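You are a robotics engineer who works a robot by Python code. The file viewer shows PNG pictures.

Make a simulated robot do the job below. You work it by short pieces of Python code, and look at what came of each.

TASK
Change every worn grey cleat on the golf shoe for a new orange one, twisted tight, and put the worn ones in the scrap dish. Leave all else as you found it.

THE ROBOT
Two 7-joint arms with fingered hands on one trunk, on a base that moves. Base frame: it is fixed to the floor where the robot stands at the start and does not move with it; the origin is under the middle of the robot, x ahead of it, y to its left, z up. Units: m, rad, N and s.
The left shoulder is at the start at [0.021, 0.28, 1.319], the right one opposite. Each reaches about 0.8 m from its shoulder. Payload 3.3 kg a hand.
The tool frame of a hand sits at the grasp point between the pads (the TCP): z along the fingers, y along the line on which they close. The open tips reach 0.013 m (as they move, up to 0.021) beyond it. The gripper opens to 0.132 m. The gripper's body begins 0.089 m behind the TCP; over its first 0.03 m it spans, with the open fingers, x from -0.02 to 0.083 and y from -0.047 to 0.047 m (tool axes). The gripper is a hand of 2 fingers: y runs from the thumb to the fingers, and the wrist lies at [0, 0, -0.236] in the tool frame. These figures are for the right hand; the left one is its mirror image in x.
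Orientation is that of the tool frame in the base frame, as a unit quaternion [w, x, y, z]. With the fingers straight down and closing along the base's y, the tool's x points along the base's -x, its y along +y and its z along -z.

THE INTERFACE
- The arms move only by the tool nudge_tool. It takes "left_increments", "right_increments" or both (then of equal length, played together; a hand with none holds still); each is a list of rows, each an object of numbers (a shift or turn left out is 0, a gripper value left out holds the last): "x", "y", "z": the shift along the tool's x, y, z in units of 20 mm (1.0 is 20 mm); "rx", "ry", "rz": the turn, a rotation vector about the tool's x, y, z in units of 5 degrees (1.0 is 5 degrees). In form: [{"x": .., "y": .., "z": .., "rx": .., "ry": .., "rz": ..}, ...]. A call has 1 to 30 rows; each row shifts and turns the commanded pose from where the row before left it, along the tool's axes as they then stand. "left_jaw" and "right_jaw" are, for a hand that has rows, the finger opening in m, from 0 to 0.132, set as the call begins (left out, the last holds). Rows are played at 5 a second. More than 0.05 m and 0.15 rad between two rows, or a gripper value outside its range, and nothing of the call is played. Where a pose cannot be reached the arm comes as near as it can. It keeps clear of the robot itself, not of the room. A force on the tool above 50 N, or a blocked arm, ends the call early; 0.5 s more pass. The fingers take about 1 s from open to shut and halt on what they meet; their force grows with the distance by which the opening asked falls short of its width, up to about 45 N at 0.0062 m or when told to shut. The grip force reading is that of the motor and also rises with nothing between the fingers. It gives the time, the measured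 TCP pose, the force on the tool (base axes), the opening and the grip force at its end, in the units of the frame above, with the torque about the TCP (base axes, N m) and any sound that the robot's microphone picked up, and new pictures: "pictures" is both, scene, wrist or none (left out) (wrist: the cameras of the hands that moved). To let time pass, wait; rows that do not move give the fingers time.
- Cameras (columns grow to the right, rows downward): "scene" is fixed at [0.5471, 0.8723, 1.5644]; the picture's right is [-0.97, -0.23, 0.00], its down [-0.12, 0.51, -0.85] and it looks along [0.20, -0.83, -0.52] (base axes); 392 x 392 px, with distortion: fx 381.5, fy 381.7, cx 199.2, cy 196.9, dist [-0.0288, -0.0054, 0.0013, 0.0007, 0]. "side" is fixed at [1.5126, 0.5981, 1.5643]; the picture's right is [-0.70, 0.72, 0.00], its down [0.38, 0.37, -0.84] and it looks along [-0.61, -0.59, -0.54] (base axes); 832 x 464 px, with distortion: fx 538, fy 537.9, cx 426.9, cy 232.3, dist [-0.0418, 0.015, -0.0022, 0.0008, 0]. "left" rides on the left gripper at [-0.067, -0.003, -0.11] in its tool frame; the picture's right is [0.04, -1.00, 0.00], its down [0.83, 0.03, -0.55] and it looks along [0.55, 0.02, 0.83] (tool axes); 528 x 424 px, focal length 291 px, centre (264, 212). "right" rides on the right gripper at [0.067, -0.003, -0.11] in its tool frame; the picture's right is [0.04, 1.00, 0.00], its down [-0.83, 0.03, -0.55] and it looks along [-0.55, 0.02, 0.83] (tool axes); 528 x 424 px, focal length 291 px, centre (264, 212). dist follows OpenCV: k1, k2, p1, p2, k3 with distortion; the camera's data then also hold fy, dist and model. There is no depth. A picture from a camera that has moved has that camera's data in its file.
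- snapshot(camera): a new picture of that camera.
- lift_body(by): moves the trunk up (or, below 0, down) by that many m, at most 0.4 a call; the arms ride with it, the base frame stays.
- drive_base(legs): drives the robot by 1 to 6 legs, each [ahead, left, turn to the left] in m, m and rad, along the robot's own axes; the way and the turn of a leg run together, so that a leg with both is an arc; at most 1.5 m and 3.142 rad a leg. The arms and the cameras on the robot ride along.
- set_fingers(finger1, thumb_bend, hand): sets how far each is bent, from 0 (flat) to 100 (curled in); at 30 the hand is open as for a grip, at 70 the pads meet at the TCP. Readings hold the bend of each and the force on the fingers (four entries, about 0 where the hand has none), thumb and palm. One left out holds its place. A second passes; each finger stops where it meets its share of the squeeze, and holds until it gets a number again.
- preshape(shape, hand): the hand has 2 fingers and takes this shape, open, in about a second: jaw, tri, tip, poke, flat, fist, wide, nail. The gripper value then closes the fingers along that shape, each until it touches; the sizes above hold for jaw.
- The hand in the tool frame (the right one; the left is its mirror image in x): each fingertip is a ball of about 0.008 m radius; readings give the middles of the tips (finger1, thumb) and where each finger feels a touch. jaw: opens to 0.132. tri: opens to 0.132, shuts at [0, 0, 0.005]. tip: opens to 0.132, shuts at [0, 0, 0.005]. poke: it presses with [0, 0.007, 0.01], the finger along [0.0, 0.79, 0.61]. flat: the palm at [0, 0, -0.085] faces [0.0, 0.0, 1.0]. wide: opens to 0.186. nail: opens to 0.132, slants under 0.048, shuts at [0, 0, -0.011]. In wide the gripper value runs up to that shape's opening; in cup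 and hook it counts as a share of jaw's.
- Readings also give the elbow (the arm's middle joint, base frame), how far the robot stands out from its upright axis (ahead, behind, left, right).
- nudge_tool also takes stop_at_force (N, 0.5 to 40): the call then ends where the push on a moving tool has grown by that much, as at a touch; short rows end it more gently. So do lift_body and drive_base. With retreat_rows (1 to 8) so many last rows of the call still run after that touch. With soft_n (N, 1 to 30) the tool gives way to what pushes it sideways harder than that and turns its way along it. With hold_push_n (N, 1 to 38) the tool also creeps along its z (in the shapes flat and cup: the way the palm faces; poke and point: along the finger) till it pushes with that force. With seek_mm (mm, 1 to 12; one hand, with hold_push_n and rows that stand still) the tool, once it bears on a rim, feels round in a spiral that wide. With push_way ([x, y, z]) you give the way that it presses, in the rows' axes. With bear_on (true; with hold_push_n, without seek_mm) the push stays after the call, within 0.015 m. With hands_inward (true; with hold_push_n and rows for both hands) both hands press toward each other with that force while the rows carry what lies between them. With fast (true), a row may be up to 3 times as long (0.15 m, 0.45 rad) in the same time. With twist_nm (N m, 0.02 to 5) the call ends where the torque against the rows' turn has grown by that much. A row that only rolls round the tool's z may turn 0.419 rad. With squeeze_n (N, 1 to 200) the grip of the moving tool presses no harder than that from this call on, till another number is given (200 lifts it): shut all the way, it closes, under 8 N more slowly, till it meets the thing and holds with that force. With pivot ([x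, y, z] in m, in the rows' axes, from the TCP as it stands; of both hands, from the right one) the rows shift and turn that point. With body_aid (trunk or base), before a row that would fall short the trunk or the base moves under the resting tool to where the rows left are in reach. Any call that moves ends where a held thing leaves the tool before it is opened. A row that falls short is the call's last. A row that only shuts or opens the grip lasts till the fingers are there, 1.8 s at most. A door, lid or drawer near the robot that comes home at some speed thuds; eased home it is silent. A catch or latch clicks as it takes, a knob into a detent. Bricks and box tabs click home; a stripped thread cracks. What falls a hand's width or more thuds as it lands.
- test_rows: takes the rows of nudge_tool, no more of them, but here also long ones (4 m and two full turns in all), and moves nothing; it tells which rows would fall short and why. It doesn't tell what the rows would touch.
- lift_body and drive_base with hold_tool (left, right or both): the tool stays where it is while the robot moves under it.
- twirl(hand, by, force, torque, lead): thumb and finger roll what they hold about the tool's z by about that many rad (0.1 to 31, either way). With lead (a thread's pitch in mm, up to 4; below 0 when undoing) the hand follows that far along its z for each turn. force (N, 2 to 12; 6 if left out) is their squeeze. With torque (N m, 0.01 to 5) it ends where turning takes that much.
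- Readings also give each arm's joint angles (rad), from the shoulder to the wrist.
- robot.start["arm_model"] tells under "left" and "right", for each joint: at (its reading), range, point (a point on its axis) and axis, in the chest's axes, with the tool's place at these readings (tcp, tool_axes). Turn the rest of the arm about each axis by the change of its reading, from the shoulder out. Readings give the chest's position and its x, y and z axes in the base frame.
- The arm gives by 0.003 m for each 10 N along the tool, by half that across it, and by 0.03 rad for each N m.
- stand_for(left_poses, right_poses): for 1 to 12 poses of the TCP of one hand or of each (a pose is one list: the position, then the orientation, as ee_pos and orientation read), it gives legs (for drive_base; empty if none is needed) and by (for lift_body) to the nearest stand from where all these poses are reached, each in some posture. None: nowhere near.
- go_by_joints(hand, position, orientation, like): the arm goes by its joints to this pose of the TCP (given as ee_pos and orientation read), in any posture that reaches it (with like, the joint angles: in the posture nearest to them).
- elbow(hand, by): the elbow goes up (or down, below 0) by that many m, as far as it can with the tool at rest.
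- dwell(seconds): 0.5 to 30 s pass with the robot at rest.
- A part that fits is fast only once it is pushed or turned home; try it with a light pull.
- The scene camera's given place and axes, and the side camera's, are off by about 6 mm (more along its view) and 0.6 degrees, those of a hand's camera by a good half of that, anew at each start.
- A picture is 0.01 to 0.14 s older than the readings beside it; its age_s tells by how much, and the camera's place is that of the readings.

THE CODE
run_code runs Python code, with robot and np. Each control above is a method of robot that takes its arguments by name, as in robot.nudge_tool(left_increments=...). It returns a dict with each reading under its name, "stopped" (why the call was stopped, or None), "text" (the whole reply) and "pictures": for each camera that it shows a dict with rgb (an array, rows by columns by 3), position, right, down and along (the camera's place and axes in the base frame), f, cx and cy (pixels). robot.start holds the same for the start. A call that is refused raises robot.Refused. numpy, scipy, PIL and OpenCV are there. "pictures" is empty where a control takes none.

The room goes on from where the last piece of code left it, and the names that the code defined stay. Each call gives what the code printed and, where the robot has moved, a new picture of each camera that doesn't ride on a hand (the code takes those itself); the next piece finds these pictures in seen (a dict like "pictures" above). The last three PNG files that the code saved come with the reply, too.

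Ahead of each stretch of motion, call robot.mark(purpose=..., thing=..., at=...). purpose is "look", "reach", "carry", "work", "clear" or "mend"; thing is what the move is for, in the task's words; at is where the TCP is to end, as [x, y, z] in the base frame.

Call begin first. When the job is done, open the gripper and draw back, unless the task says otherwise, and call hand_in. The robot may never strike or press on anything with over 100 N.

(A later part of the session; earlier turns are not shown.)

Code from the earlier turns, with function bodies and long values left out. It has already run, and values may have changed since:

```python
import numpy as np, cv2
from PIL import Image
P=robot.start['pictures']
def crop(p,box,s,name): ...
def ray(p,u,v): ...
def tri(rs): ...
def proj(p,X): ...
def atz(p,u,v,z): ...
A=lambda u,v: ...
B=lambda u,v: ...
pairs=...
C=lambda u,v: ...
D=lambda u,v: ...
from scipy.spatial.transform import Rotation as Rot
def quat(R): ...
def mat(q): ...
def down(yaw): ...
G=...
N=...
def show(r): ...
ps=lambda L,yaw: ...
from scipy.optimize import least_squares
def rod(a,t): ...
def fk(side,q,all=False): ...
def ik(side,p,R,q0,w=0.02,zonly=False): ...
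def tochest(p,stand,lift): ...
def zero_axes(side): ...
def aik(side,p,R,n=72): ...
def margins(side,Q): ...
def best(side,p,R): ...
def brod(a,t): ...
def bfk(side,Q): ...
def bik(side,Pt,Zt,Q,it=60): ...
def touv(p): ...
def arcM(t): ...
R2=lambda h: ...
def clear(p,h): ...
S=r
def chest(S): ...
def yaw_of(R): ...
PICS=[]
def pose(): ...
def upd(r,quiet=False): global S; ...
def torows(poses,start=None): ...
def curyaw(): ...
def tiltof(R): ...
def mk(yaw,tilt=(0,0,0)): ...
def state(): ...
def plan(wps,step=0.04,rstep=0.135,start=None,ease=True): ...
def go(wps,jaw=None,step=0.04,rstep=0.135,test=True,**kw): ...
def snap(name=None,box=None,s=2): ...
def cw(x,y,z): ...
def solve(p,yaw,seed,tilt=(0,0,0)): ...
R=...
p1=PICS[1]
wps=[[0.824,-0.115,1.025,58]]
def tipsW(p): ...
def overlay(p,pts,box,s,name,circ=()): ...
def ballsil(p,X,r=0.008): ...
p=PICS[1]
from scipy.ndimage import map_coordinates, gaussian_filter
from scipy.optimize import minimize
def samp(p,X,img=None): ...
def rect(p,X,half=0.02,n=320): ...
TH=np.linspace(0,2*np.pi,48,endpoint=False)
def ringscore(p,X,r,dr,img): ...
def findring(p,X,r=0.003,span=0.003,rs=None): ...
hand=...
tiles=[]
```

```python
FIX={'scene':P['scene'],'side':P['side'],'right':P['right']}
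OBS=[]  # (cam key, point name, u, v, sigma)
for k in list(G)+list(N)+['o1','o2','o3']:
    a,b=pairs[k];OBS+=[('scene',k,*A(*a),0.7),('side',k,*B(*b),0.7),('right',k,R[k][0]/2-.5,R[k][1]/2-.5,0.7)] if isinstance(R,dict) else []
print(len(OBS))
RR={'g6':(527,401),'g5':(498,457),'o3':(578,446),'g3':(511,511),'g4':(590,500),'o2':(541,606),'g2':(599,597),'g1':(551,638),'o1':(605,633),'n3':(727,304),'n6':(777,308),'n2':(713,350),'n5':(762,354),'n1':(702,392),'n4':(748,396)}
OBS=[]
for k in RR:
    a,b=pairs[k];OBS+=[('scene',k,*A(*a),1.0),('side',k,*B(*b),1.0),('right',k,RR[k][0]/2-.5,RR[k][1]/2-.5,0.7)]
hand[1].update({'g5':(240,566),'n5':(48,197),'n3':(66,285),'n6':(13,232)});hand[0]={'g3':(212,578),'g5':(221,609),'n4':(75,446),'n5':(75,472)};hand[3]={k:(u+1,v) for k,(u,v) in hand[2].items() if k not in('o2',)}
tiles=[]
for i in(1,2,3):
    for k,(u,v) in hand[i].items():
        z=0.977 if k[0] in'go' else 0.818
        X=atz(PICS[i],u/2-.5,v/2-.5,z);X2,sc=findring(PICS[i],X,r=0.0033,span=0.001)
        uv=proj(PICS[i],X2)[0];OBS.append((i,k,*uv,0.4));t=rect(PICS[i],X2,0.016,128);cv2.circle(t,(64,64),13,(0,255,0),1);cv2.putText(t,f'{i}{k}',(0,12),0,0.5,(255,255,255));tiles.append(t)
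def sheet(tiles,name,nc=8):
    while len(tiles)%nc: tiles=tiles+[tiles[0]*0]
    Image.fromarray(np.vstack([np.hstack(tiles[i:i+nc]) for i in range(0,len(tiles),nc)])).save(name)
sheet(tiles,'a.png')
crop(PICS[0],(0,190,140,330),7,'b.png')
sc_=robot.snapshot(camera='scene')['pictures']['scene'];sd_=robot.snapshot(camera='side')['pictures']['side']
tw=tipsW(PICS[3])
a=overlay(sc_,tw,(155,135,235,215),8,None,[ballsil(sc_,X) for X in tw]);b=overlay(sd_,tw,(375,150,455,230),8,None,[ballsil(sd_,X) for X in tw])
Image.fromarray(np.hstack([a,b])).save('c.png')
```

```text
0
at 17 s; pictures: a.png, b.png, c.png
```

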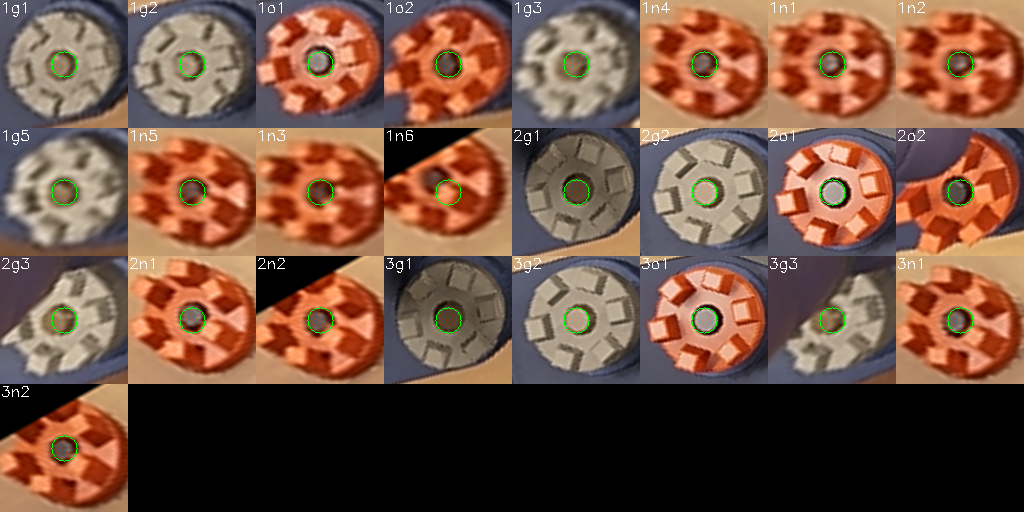

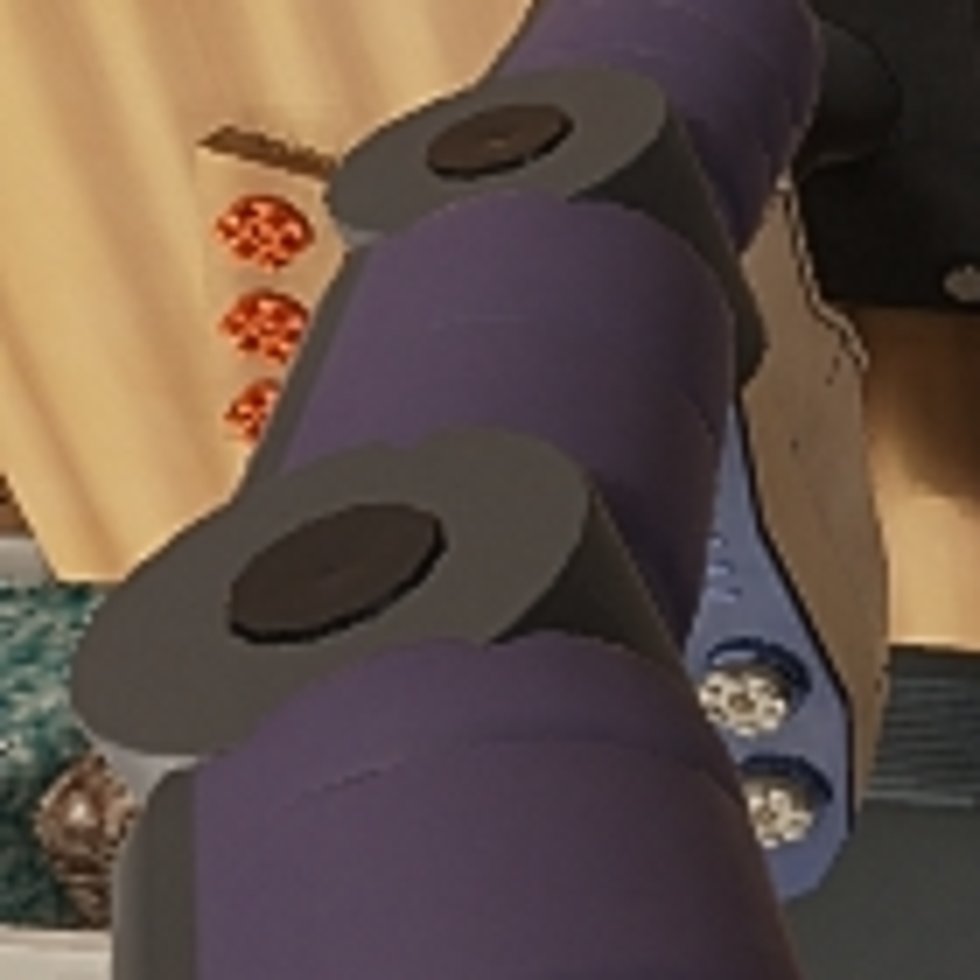

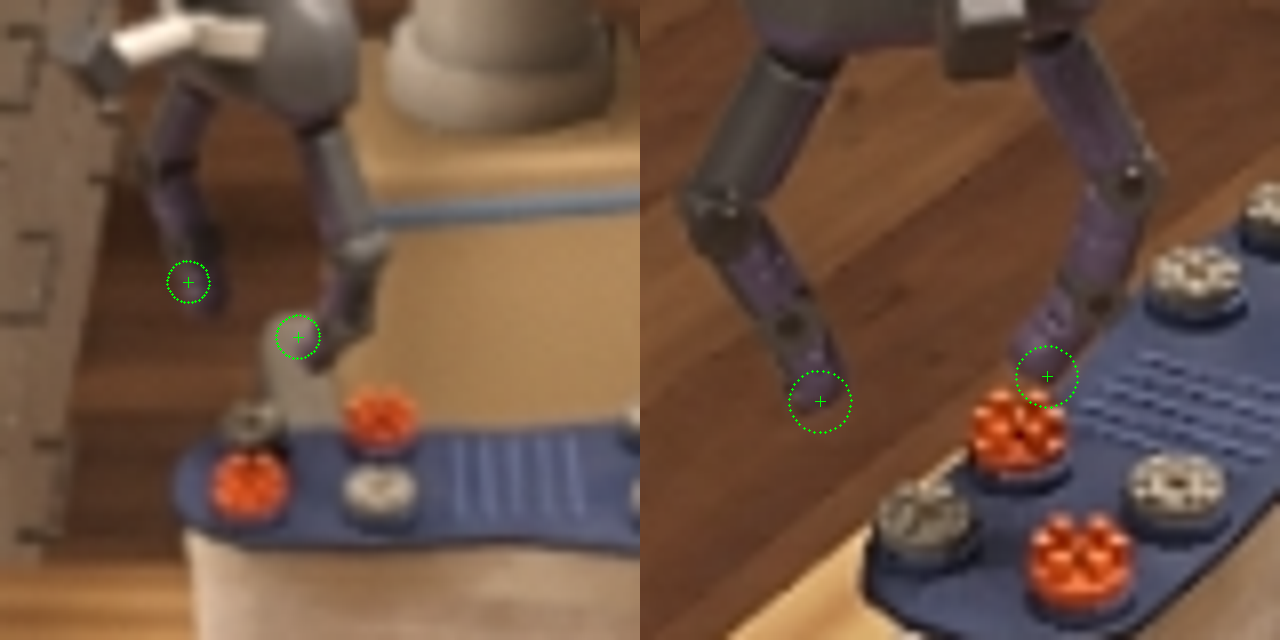

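```python
OBS=[o for o in OBS if not(o[0]==1 and o[1]=='n6')]
OBS+=[(0,'g3',743/7-.5,190+702/7-.5,0.6),(0,'g5',770/7-.5,190+815/7-.5,0.6),(0,'n4',264/7-.5,190+231/7-.5,0.7),(0,'n5',268/7-.5,190+325/7-.5,0.8)]
tw=tipsW(PICS[3])
KOBS=[('scene',tw[0],155+318/8-.5,135+352/8-.5,0.8),('scene',tw[1],155+207/8-.5,135+297/8-.5,0.8),('side',tw[0],375+403/8-.5,150+361/8-.5,0.8),('side',tw[1],375+179/8-.5,150+384/8-.5,0.8)]
TOBS=[(3,np.array([-0.0002,0.0289,0.0049]),199.0,193.8,1.2),(3,np.array([-0.0003,-0.0319,0.0042]),334.2,189.3,1.2)]
CAM_T=np.array([-0.067,-0.003,-0.11]);_r=np.array([0.0415,-0.9991,0]);_a=np.array([0.5525,0.0228,0.833]);_a/=np.linalg.norm(_a);_r-=_a*(_r@_a);_r/=np.linalg.norm(_r)
CAM_R=np.c_[_r,np.cross(_a,_r),_a]
def camRp(p):
    Rm=np.c_[p['right'],p['down'],p['along']];u,s,vt=np.linalg.svd(Rm);return u@vt,np.array(p['position'])
def base_cam(p,w=0.5):
    R1,t1=camRp(p);R2_,t2=p['R']@CAM_R,p['tcp']+p['R']@CAM_T
    return R1@Rot.from_rotvec(w*Rot.from_matrix(R1.T@R2_).as_rotvec()).as_matrix(),t1*(1-w)+t2*w
def withcam(p,Rm,t):
    q=dict(p);q.update(position=t,right=Rm[:,0],down=Rm[:,1],along=Rm[:,2]);return q
def app(Rm,t,d): return Rm@rod(d[:3]/(np.linalg.norm(d[:3])+1e-15),np.linalg.norm(d[:3])),t+Rm@d[3:6]
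def pj(p,Rm,t,X):
    c=(np.atleast_2d(X)-t)@Rm;x=c[:,0]/c[:,2];y=c[:,1]/c[:,2]
    if 'dist' in p:
        k1,k2,p1_,p2_,_=p['dist'];r2=x*x+y*y;s=1+k1*r2+k2*r2*r2
        x,y=x*s+2*p1_*x*y+p2_*(r2+2*x*x),y*s+p1_*(r2+2*y*y)+2*p2_*x*y
    return np.c_[x*p['f']+p['cx'],y*p.get('fy',p['f'])+p['cy']]
PT={k:np.array(v,float) for k,v in {**G,**N,'o1':[0.8126,-0.0683,0.976],'o2':[0.7767,-0.1265,0.976],'o3':[0.6098,-0.1101,0.976]}.items()}
MOUNT=np.zeros(6);ZPRIOR=[]
def BA(w=0.5,sp=0.0006,sr=0.002,verbose=True):
    global MOUNT,PT,CAMS
    pn=[k for k in PT if any(o[1]==k for o in OBS)];li=sorted({o[0] for o in OBS if not isinstance(o[0],str)});keys=list(FIX)+li
    b={k:(camRp(FIX[k]) if k in FIX else base_cam(PICS[k],w)) for k in keys}
    by={k:[o for o in OBS if o[0]==k] for k in keys}
    ix={k:np.array([pn.index(o[1]) for o in by[k]]) for k in keys};uv={k:np.array([o[2:5] for o in by[k]],float) for k in keys}
    shoe=[i for i,k in enumerate(pn) if k[0] in'go'];brd=[i for i,k in enumerate(pn) if k[0]=='n']
    def un(x): return x[:6],x[6:6+6*len(keys)].reshape(-1,6),x[6+6*len(keys):].reshape(-1,3)
    def cams(x):
        m,d,X=un(x);return {k:(app(*b[k],d[j]) if k in FIX else app(*app(*b[k],d[j]),m)) for j,k in enumerate(keys)}
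    def f(x):
        m,d,X=un(x);cs=cams(x);out=[m/[.006,.006,.006,.003,.003,.004]]
        for j,k in enumerate(keys):
            p=FIX[k] if k in FIX else PICS[k]
            out.append(((pj(p,*cs[k],X[ix[k]])-uv[k][:,:2])/uv[k][:,2:]).ravel())
            out.append(d[j]/([.01,.01,.01,.006,.006,.01] if k in('scene','side') else [.006,.006,.006,.003,.003,.004] if k=='right' else [sr]*3+[sp*(3 if k==0 else 1)]*3))
        for k,Xk,u,v,s in KOBS: out.append((pj(FIX[k],*cs[k],Xk)[0]-[u,v])/s)
        for k,Xt,u,v,s in TOBS: out.append((pj(PICS[1],*app(CAM_R,CAM_T,m),Xt)[0]-[u,v])/s)
        out.append((X[shoe,2]-X[shoe,2].mean())/0.0005);out.append((X[brd,2]-X[brd,2].mean())/0.0003)
        for k,z,s in ZPRIOR: out.append([(X[pn.index(k),2]-z)/s])
        return np.concatenate(out)
    x0=np.r_[MOUNT,np.zeros(6*len(keys)),np.ravel([PT[k] for k in pn])]
    r=least_squares(f,x0,x_scale=1e-3,loss='soft_l1',f_scale=2,max_nfev=30);m,d,X=un(r.x);MOUNT=m;CAMS=cams(r.x)
    sd=np.sqrt(np.diag(np.linalg.inv(r.jac.T@r.jac)));_,_,sX=un(sd)
    for k,x_ in zip(pn,X): PT[k]=x_.copy()
    if verbose:
        print('cost',round(r.cost,1),'n',len(r.fun)-len(x0),'mount',m.round(4),'sd',sd[:6].round(4))
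        for j,k in enumerate(keys):
            p=FIX[k] if k in FIX else PICS[k];e=pj(p,*CAMS[k],X[ix[k]])-uv[k][:,:2];print(' cam',k,(d[j]*1e3).round(1),'rms',np.sqrt((e**2).mean()).round(2),len(e))
        for k,x_,s_ in zip(pn,X,sX): print(' ',k,x_.round(4),(s_*1e3).round(1))
    return r.cost
def cal(p,w=0.5): return withcam(p,*app(*base_cam(p,w),MOUNT))
BA()
```

```text
cost 28.7 n 128 mount [-0.0068  0.0043 -0.0024 -0.0002  0.0005  0.0026] sd [0.0035 0.0032 0.0038 0.0006 0.0006 0.0013]
 cam scene [ 4.6 -4.8  3.4 -2.3 -1.1  2. ] rms 0.24 15
 cam side [-3.6  2.   2.6 -1.1  0.5 -0.9] rms 0.31 15
 cam right [-4.3  0.8 -0.8  0.4  2.  -2.4] rms 0.28 15
 cam 0 [-0.3  0.3 -0.4 -0.1  0.1  0.5] rms 0.27 4
 cam 1 [ 1.1  0.7  0.   0.   0.4 -0.4] rms 0.46 11
 cam 2 [-0.  -0.3 -0.2  0.1  0.   0.2] rms 0.32 7
 cam 3 [-1.4 -0.1  0.2 -0.1 -0.5  0.3] rms 0.29 6
  g6 [ 0.5817 -0.1437  0.9817] [1.7 1.4 1.3]
  g5 [ 0.6275 -0.1618  0.9819] [1.3 1.2 1.3]
  g3 [ 0.6794 -0.1523  0.9816] [1.2 1.1 1.3]
  g4 [ 0.6652 -0.0939  0.9817] [1.6 1.4 1.3]
  g2 [ 0.7711 -0.075   0.9817] [0.8 0.8 1.3]
  g1 [ 0.8298 -0.1125  0.9815] [0.6 0.8 1.3]
  n3 [0.5704 0.0306 0.8252] [1.8 1.4 2. ]
  n6 [0.5723 0.0751 0.8252] [2.  1.8 2. ]
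  n2 [0.6159 0.0291 0.8252] [1.5 1.3 2. ]
  n5 [0.617  0.0733 0.8252] [1.7 1.4 2. ]
  n1 [0.6608 0.0267 0.8251] [1.4 1.2 2. ]
  n4 [0.662  0.0715 0.8252] [1.5 1.3 2. ]
  o1 [ 0.819  -0.0653  0.9819] [0.7 0.8 1.3]
  o2 [ 0.7834 -0.1237  0.9821] [0.8 0.9 1.3]
  o3 [ 0.6161 -0.1073  0.9819] [1.6 1.4 1.3]
at 17 s; pictures: none, as the robot has not moved
```

```python
def circ(X,r,dz=0,n=48):
    t=np.linspace(0,2*np.pi,n,endpoint=False);return np.array(X)+np.c_[r*np.cos(t),r*np.sin(t),0*t+dz]
def camof(i): return withcam(PICS[i],*CAMS[i])
def zoomat(p,X,h,s,circs=(),pts=()):
    u,v=np.round(proj(p,X)[0]).astype(int);return overlay(p,pts,(int(u-h),int(v-h),int(u+h),int(v+h)),s,None,circs)
T=[]
for i,k,h,s in[(3,'g2',40,6),(3,'o1',40,6),(1,'g3',20,12)]:
    p=camof(i);X=PT[k]
    T.append(np.vstack([zoomat(p,X,h,s),zoomat(p,X,h,s,[circ(X,0.013,-0.001),circ(X,0.013,-0.007),circ(X,0.0145,-0.012)])]))
Image.fromarray(np.hstack(T)).save('a.png')
T=[]
for p,k,h,s in[(withcam(FIX['side'],*CAMS['side']),'g2',15,16),(camof(0),'g3',15,16),(camof(1),'n1',20,12)]:
    X=PT[k];T.append(np.vstack([zoomat(p,X,h,s),zoomat(p,X,h,s,[circ(X,0.013,-0.001),circ(X,0.013,-0.007),circ(X,0.0145,-0.012)])]))
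Image.fromarray(np.hstack(T)).save('b.png')
```

```text
at 17 s; pictures: a.png, b.png
```

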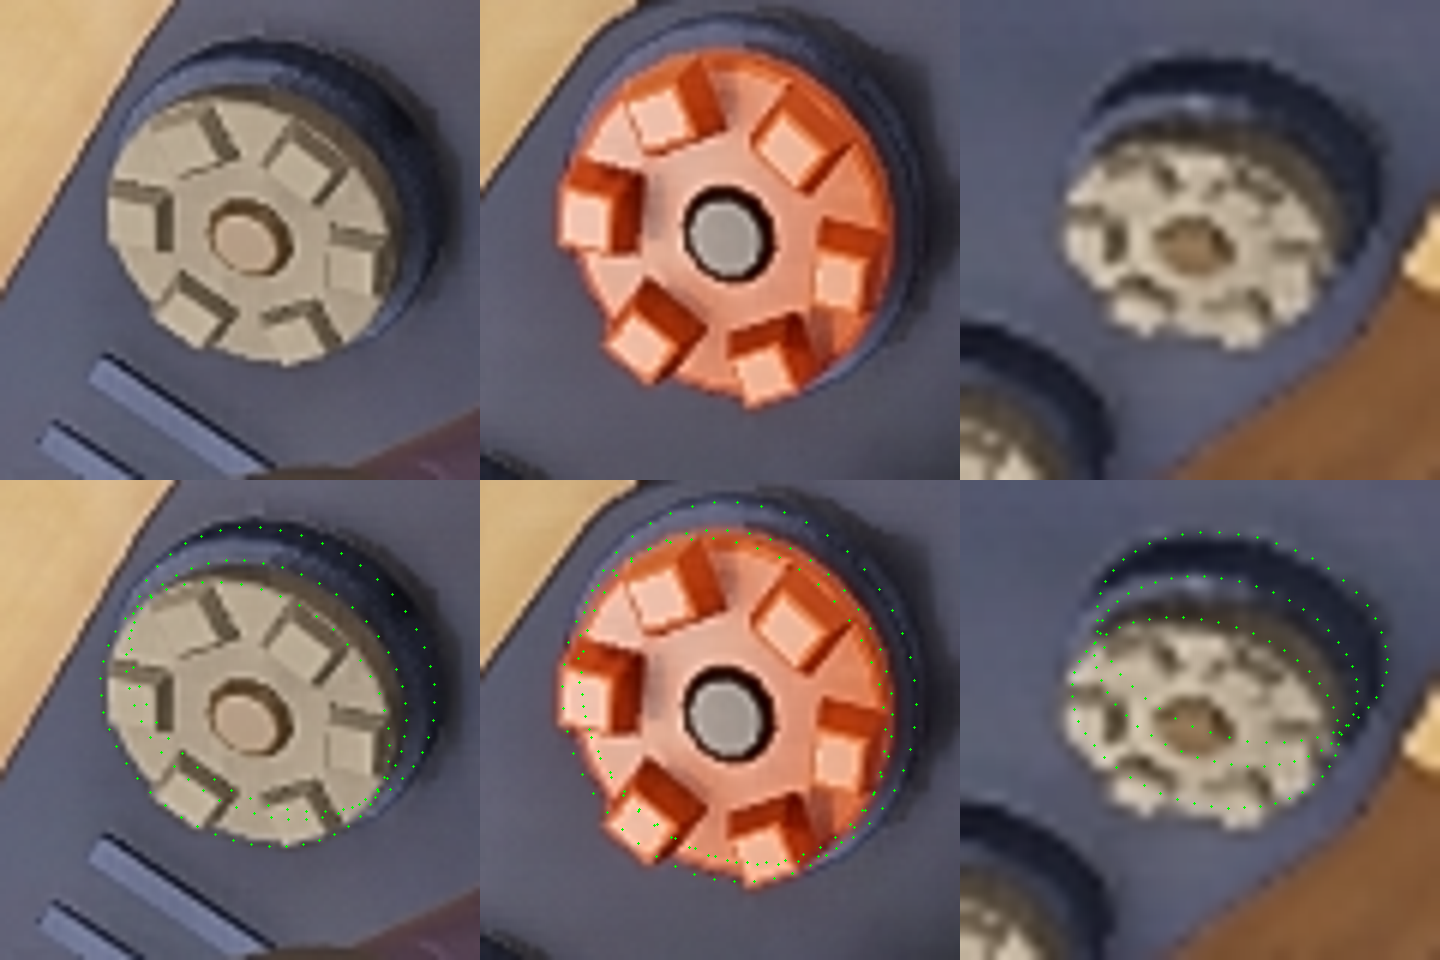

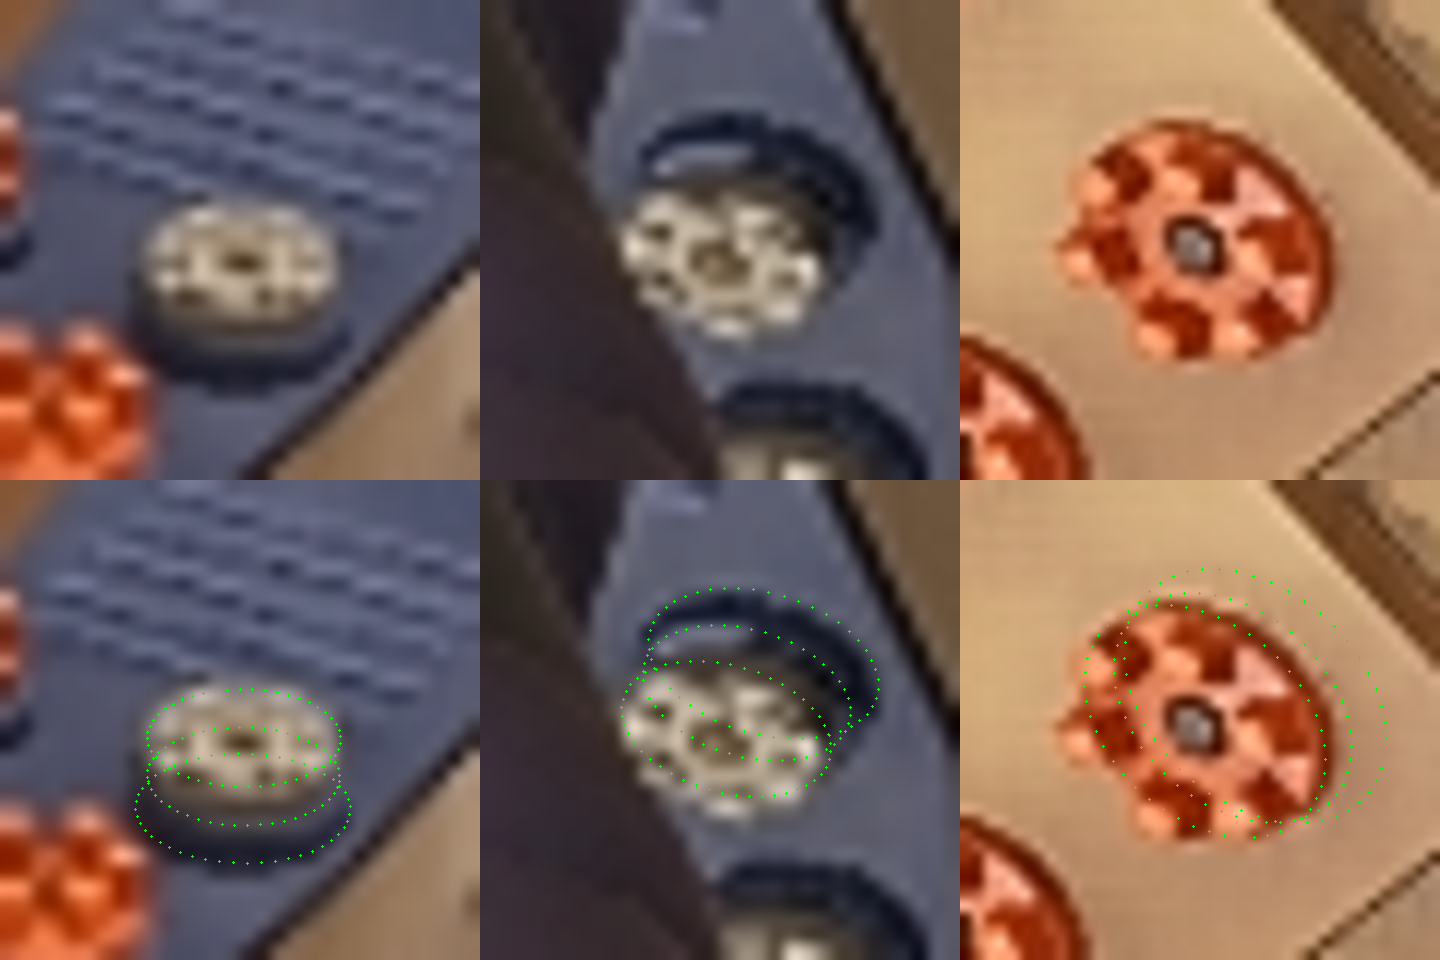

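```python
X=PT['g1']
robot.mark(purpose='reach',thing='worn grey cleat at the heel',at=[float(X[0]),float(X[1]),0.985])
go([[X[0],X[1],1.005,58],[X[0],X[1],0.990,58]],jaw=0.037,step=0.012)
snap('a.png',(160,110,370,270),5)
p=cal(PICS[-1]);Xh,sc=findring(p,PT['g1'],0.0033,0.003);print(Xh.round(4),S['left_fingertips'])
overlay(p,[Xh,*tipsW(p)],(160,110,370,270),5,'a.png',[ballsil(p,t) for t in tipsW(p)]+[circ(Xh,0.0125,-0.001)]);
```

```text
t 18.5 stop None pos [ 0.8282 -0.114   0.9904] yaw 57.6 z [ 0.004  0.005 -1.   ] F [0.4, 0.1, -0.3] M [0.04, 0.01, 0.0] open 0.0371 grip 0.0 q [ 0.11  1.96 -0.63  2.21 -0.93  0.02 -2.  ]
   > left joints allow a turn about the tool's z of: [1.047, -4.887]
pic 4
[ 0.8288 -0.1126  0.9815] [[-0.0002, 0.026, 0.0052], [-0.0003, -0.027, 0.0038]]
at 18 s; pictures: scene, side, a.png
```

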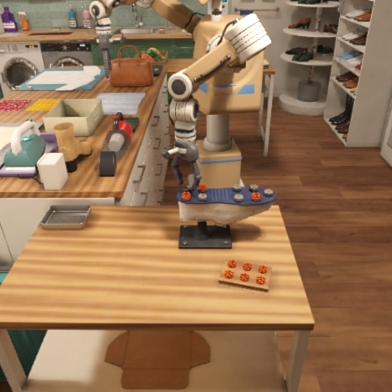

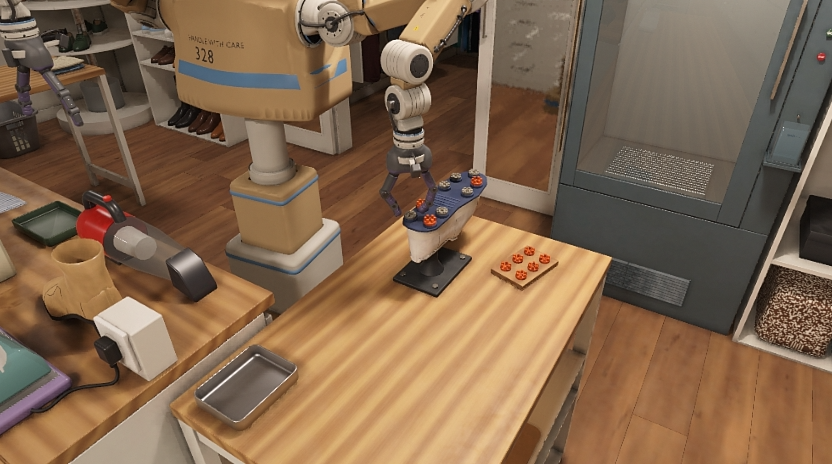

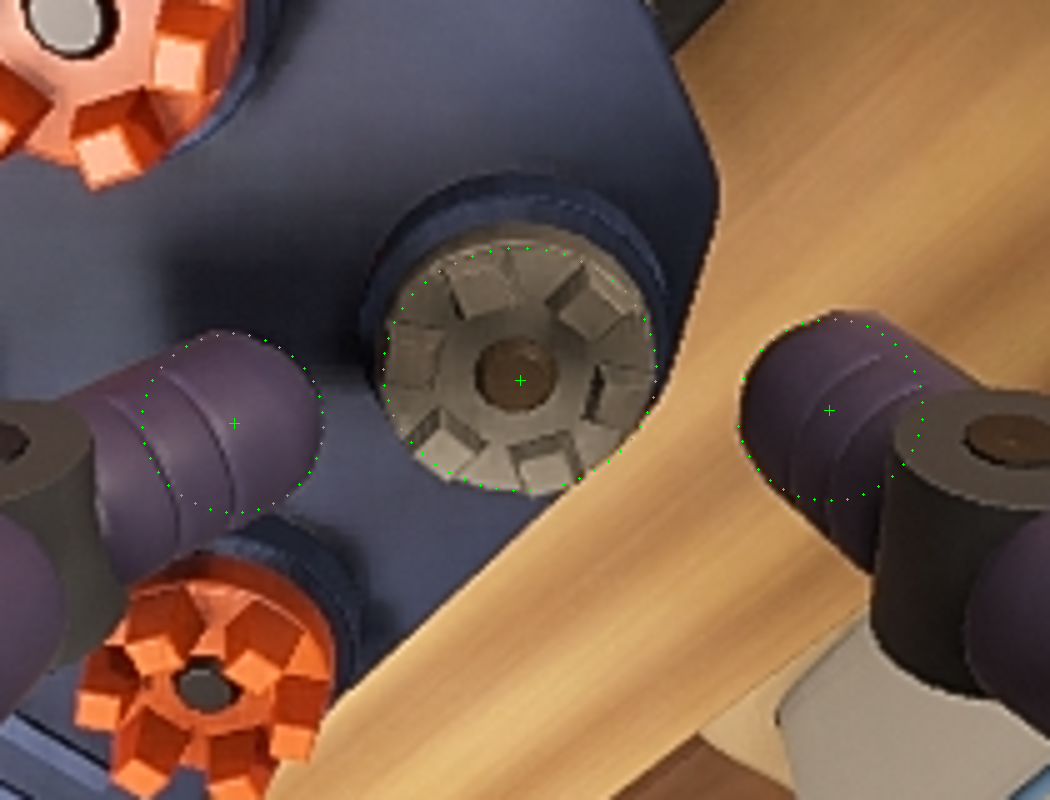

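```python
def line(p_end,n,R_end=None):
    p,R=pose();R_end=R if R_end is None else R_end;w=Rot.from_matrix(R.T@R_end).as_rotvec()
    return [(p+(np.array(p_end)-p)*s,R@Rot.from_rotvec(w*s).as_matrix()) for s in np.arange(1,n+1)/n]
p,R=pose()
ps_=line([0.8292,-0.1125,0.9865],2,down(58))+[(np.array([0.8292,-0.1125,0.9865-0.001*i]),down(58)) for i in range(1,10)]
upd(robot.nudge_tool(left_increments=torows(ps_),stop_at_force=2.0));print(S['left_fingertips'],S['left_finger forces'])
p=cal(snap());Xh,sc=findring(p,PT['g1'],0.0033,0.003);print(Xh.round(4),tipsW(p).round(4))
overlay(p,[Xh,*tipsW(p)],(160,110,370,270),5,'a.png',[ballsil(p,t) for t in tipsW(p)]+[circ(Xh,0.0125,-0.001)]);
```

```text
t 21.0 stop stopped in row 10 (left hand): the force on the tool changed by as much as was asked; the commanded pose now lies on the row's line, as far along as the tool got pos [ 0.8305 -0.1126  0.9786] yaw 58.1 z [-0.005  0.002 -1.   ] F [-0.2, 0.4, 1.0] M [0.05, 0.02, -0.02] open 0.0378 grip 0.0 q [ 0.08  1.92 -0.6   2.18 -0.96  0.   -2.  ]
   > left joints allow a turn about the tool's z of: [1.047, -5.061]
   > stopped in row 10 (left hand): the force on the tool changed by as much as was asked; the commanded pose now lies on the row's line, as far along as the tool got
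[[-0.0002, 0.026, 0.0052], [-0.0003, -0.027, 0.0038]] [1.2, 0.0, 0.0, 0.0, 0.0, 0.2]
pic 5
[ 0.8297 -0.1122  0.9815] [[ 0.8085 -0.0987  0.9735]
 [ 0.8535 -0.1266  0.9747]]
at 21 s; pictures: scene, side, a.png
```

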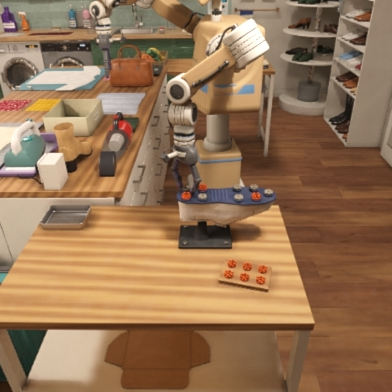

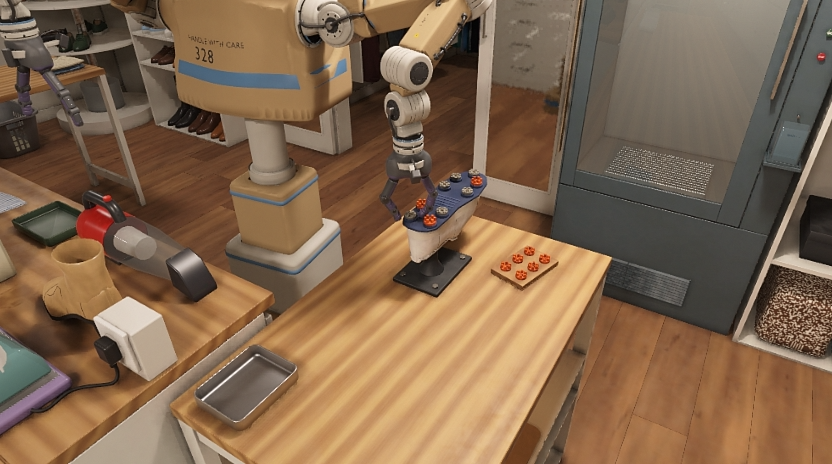

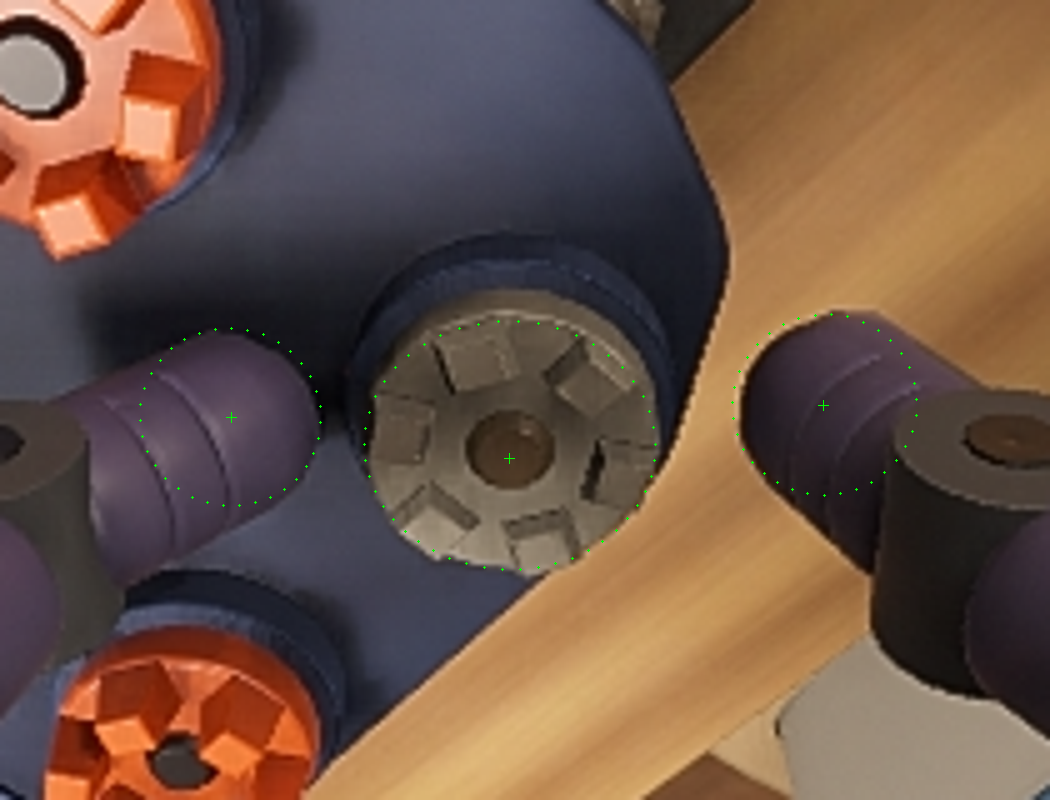

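```python
def ringscore(p,X,r,dr,img):
    e=np.c_[np.cos(TH),np.sin(TH),0*TH];a=samp(p,np.stack([X+e*(r-dr),X+e*(r+dr)]),img)
    g=(a[1]-a[0])@np.array([0.45,0.35,0.2])
    return (np.sign(g)*np.sqrt(abs(g))).mean()
def addobs(i,keys,span=0.002,name=None,minsc=0):
    global OBS
    p=cal(PICS[i]);tl=[]
    for k in keys:
        uv=proj(p,PT[k])[0]
        if not(8<uv[0]<520 and 8<uv[1]<416): continue
        X2,sc=findring(p,PT[k],r=0.0036,span=span);uv=proj(p,X2)[0]
        OBS=[o for o in OBS if not(o[0]==i and o[1]==k)]
        if sc>minsc: OBS.append((i,k,*uv,0.4))
        t=rect(p,X2,0.016,160);cv2.circle(t,(80,80),18,(0,255,0),1);cv2.circle(t,(80,80),62,(0,255,0),1);cv2.putText(t,f'{i}{k} {sc:.1f}',(0,12),0,0.5,(255,255,255));tl.append(t)
    if name: sheet(tl,name)
    return tl
tl=addobs(1,['g1','g2','o1','o2','g3','g5','n1','n2','n3','n4','n5'],0.0015)+addobs(2,['g1','g2','o1','g3','n1','n2'])+addobs(3,['g1','g2','o1','n1','n2'])+addobs(4,['g1','o1','o2','g2'])+addobs(5,['g1','o1','o2','g2'])
sheet(tl,'a.png')
ZPRIOR=[('g1',0.9795,0.001)]
TOBS=[(3,np.array([-0.0002,0.0289,0.0049]),199.0,193.8,1.2),(3,np.array([-0.0003,-0.0319,0.0042]),334.2,189.3,1.2),(4,np.array([-0.0002,0.026,0.0052]),206.2,193.9,1.2),(4,np.array([-0.0003,-0.027,0.0038]),325.6,190.8,1.2)]
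crop(PICS[5],(0,0,528,424),2,'b.png')
```

```text
at 21 s; pictures: a.png, b.png
```

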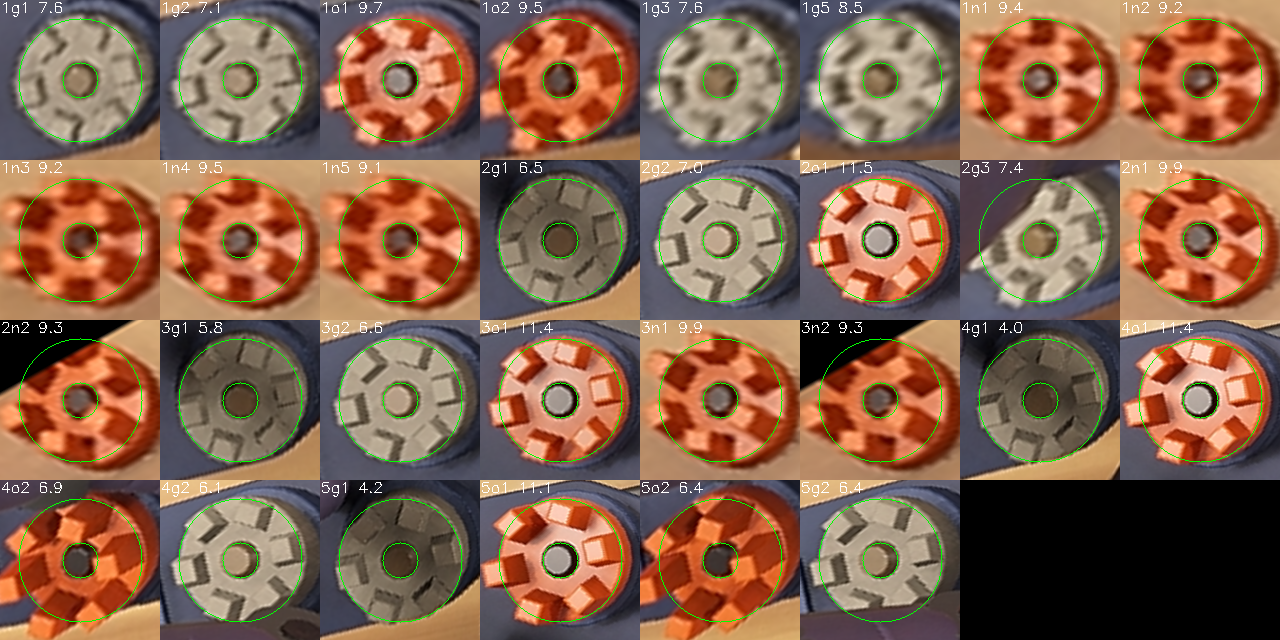

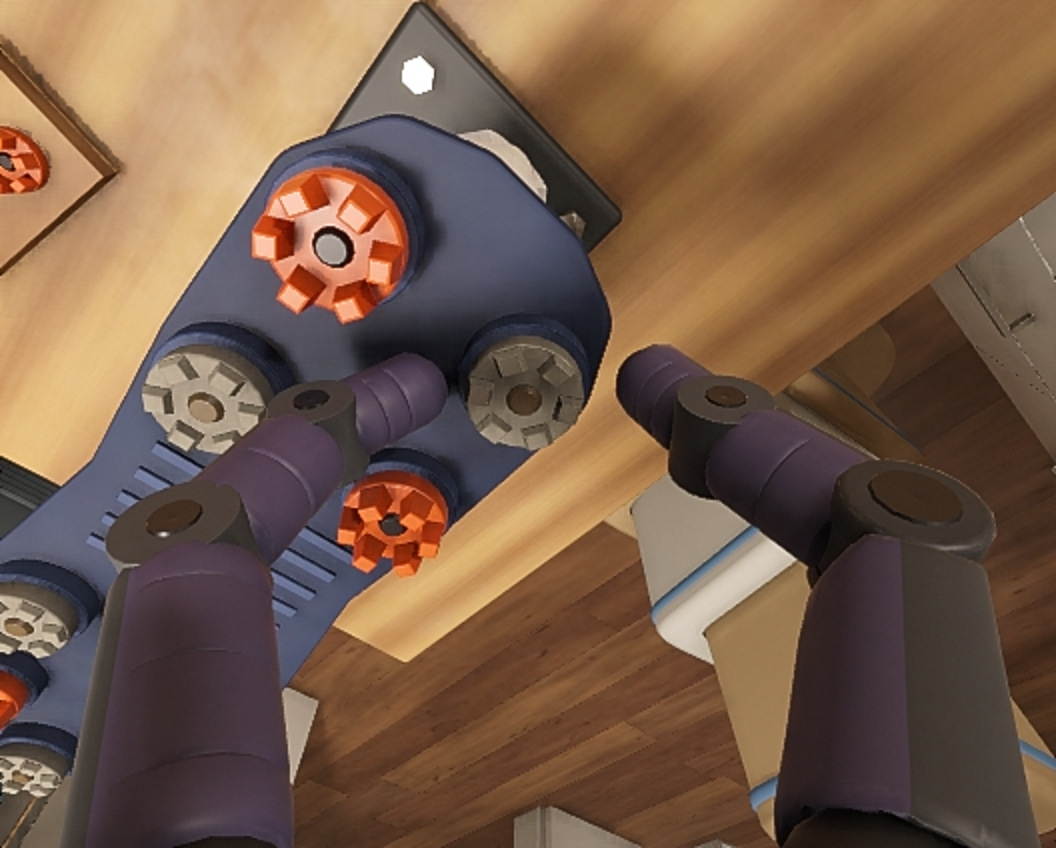

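```python
for w in(0,1): print('w',w,BA(w=w,verbose=False))
BA()
def intool(i,k,z):
    "hub ray met with height z, in tool axes relative to TCP"
    o=[o for o in OBS if o[0]==i and o[1]==k][0];p=PICS[i]
    pc=withcam(p,*app(p['R']@CAM_R,p['tcp']+p['R']@CAM_T,MOUNT));X=atz(pc,o[2],o[3],z)
    return X,p['R'].T@(X-p['tcp'])
for i in(3,4,5): print(i,*[a.round(4) for a in intool(i,'g1',PT['g1'][2])])
```

```text
w 0 20.676554175213557
w 1 20.20325091722394
cost 18.1 n 149 mount [-0.0052  0.0055 -0.0024 -0.0007  0.0005  0.0031] sd [0.0032 0.0029 0.0036 0.0005 0.0005 0.001 ]
 cam scene [ 4.  -4.5  3.8 -2.2 -0.9 -0.8] rms 0.21 15
 cam side [-4.5  2.2  3.3 -1.1  0.2 -2.7] rms 0.29 15
 cam right [-3.3  1.4 -1.   0.1  1.  -2.4] rms 0.23 15
 cam 0 [-0.6  0.  -0.6 -0.   0.6  0.2] rms 0.19 4
 cam 1 [ 0.3  0.   0.1  0.2  0.2 -0.1] rms 0.09 11
 cam 2 [-0.3  0.6 -0.6 -0.4  0.   0.6] rms 0.28 7
 cam 3 [-0.7 -0.6  1.6 -0.2 -0.   0.3] rms 0.18 6
 cam 4 [ 0.7  1.1 -0.3  0.7 -0.5 -0.4] rms 0.13 4
 cam 5 [ 0.1 -0.2 -0.5 -0.1  0.2 -0.2] rms 0.19 4
  g6 [ 0.5808 -0.1439  0.9805] [1.6 1.3 0.9]
  g5 [ 0.6269 -0.1621  0.9806] [1.2 1.  0.9]
  g3 [ 0.6781 -0.1525  0.9805] [1.  0.9 0.9]
  g4 [ 0.6644 -0.094   0.9804] [1.5 1.3 0.9]
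  g2 [ 0.7708 -0.0752  0.9802] [0.7 0.6 0.9]
  g1 [ 0.8293 -0.1122  0.9801] [0.5 0.6 0.8]
  n3 [0.5696 0.0308 0.8235] [1.6 1.2 1.6]
  n6 [0.5714 0.0755 0.8235] [1.9 1.7 1.6]
  n2 [0.6148 0.0291 0.8235] [1.4 1.1 1.6]
  n5 [0.6163 0.0739 0.8235] [1.5 1.2 1.6]
  n1 [0.6597 0.027  0.8235] [1.2 1.  1.6]
  n4 [0.6614 0.0721 0.8235] [1.4 1.1 1.6]
  o1 [ 0.8188 -0.0653  0.9805] [0.6 0.6 0.9]
  o2 [ 0.7823 -0.1235  0.9811] [0.7 0.7 0.9]
  o3 [ 0.6152 -0.1074  0.9806] [1.5 1.3 0.9]
3 [ 0.8298 -0.1115  0.9801] [-0.0042 -0.0037  0.0455]
4 [ 0.8283 -0.1131  0.9801] [-0.0007  0.0004  0.0103]
5 [ 0.8298 -0.1121  0.9801] [-0.      0.0008 -0.0015]
at 21 s; pictures: none, as the robot has not moved
```

```python
def rows_(L): return [dict(x=float(a[0]/0.02),y=float(a[1]/0.02),z=float(a[2]/0.02),rz=float(a[3]/5)) for a in L]  # m, m, m, deg (tool axes)
upd(robot.nudge_tool(left_increments=rows_([(0,0.001,-0.0043,0)])))
upd(robot.nudge_tool(left_increments=rows_([(0,0,0,0)]),left_jaw=0.0,squeeze_n=20));print(S['left_fingertips'],S['left_finger forces'])
p=snap('a.png',(160,110,370,270),5)
```

```text
t 21.7 stop None pos [ 0.8284 -0.1116  0.9823] yaw 58.2 z [-0.005  0.002 -1.   ] F [0.3, -0.3, 0.6] M [0.0, -0.01, 0.0] open 0.0381 grip 0.0 q [ 0.09  1.93 -0.61  2.19 -0.95  0.02 -2.01]
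   > left joints allow a turn about the tool's z of: [1.047, -5.061]
t 23.1 stop None pos [ 0.8287 -0.1114  0.9828] yaw 58.2 z [-0.005  0.004 -1.   ] F [0.0, -0.7, 1.3] M [0.0, 0.01, -0.01] open 0.0219 grip 19.7 q [ 0.09  1.93 -0.61  2.19 -0.95  0.02 -2.01]
   > left joints allow a turn about the tool's z of: [1.047, -5.061]
[[0.0004, 0.0165, 0.0048], [0.0003, -0.0167, 0.0038]] [15.4, 0.1, 0.0, 0.0, 15.7, 0.0]
pic 6
at 23 s; pictures: scene, side, a.png
```

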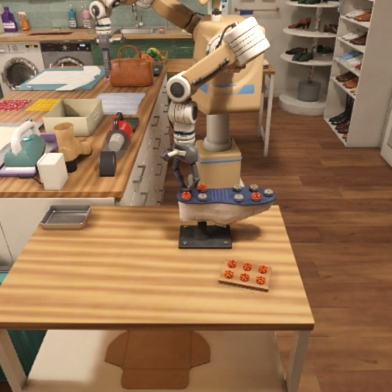

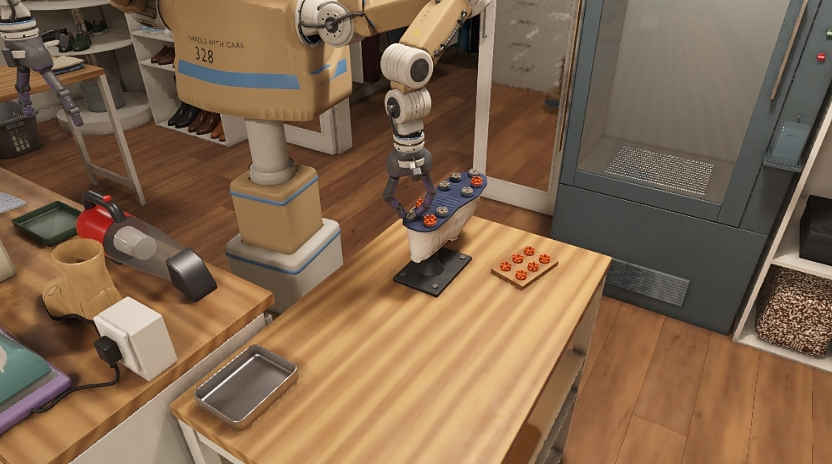

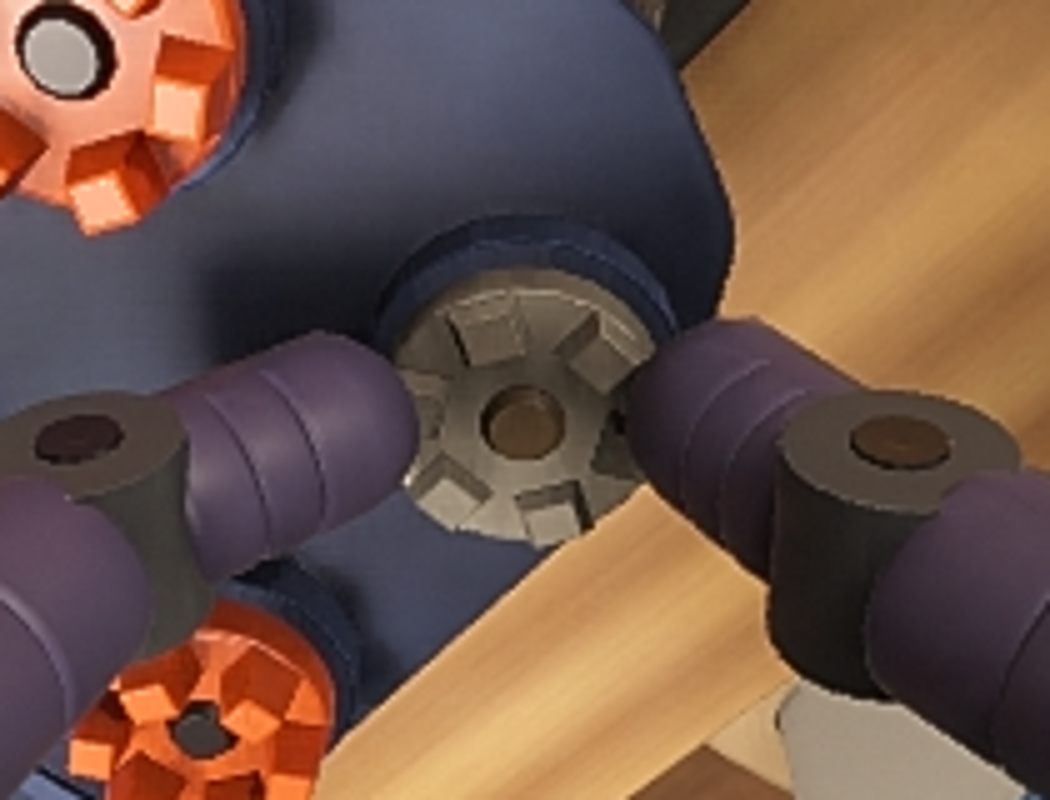

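```python
robot.mark(purpose='work',thing='worn grey cleat at the heel: twist it loose',at=[0.829,-0.112,0.984])
upd(robot.nudge_tool(left_increments=rows_([(0,0,0,-8)]+[(0,0,0,-12)]*3),twist_nm=0.6));print(S['left_fingertips'],S['left_finger forces'])
p=snap('a.png',(160,110,370,270),5)
```

```text
t 24.4 stop None pos [ 0.8286 -0.1079  0.9855] yaw 102.2 z [-0.003  0.003 -1.   ] F [-3.8, 5.1, 4.5] M [0.03, 0.0, -0.08] open 0.0213 grip 5.2 q [ 0.14  1.92 -0.64  2.18 -0.98  0.02 -1.25]
   > left joints allow a turn about the tool's z of: [1.745, -4.189]
[[0.0004, 0.0165, 0.0048], [0.0003, -0.0147, 0.0028]] [10.8, 0.1, 0.0, 0.0, 8.5, 0.0]
pic 7
at 24 s; pictures: scene, side, a.png
```

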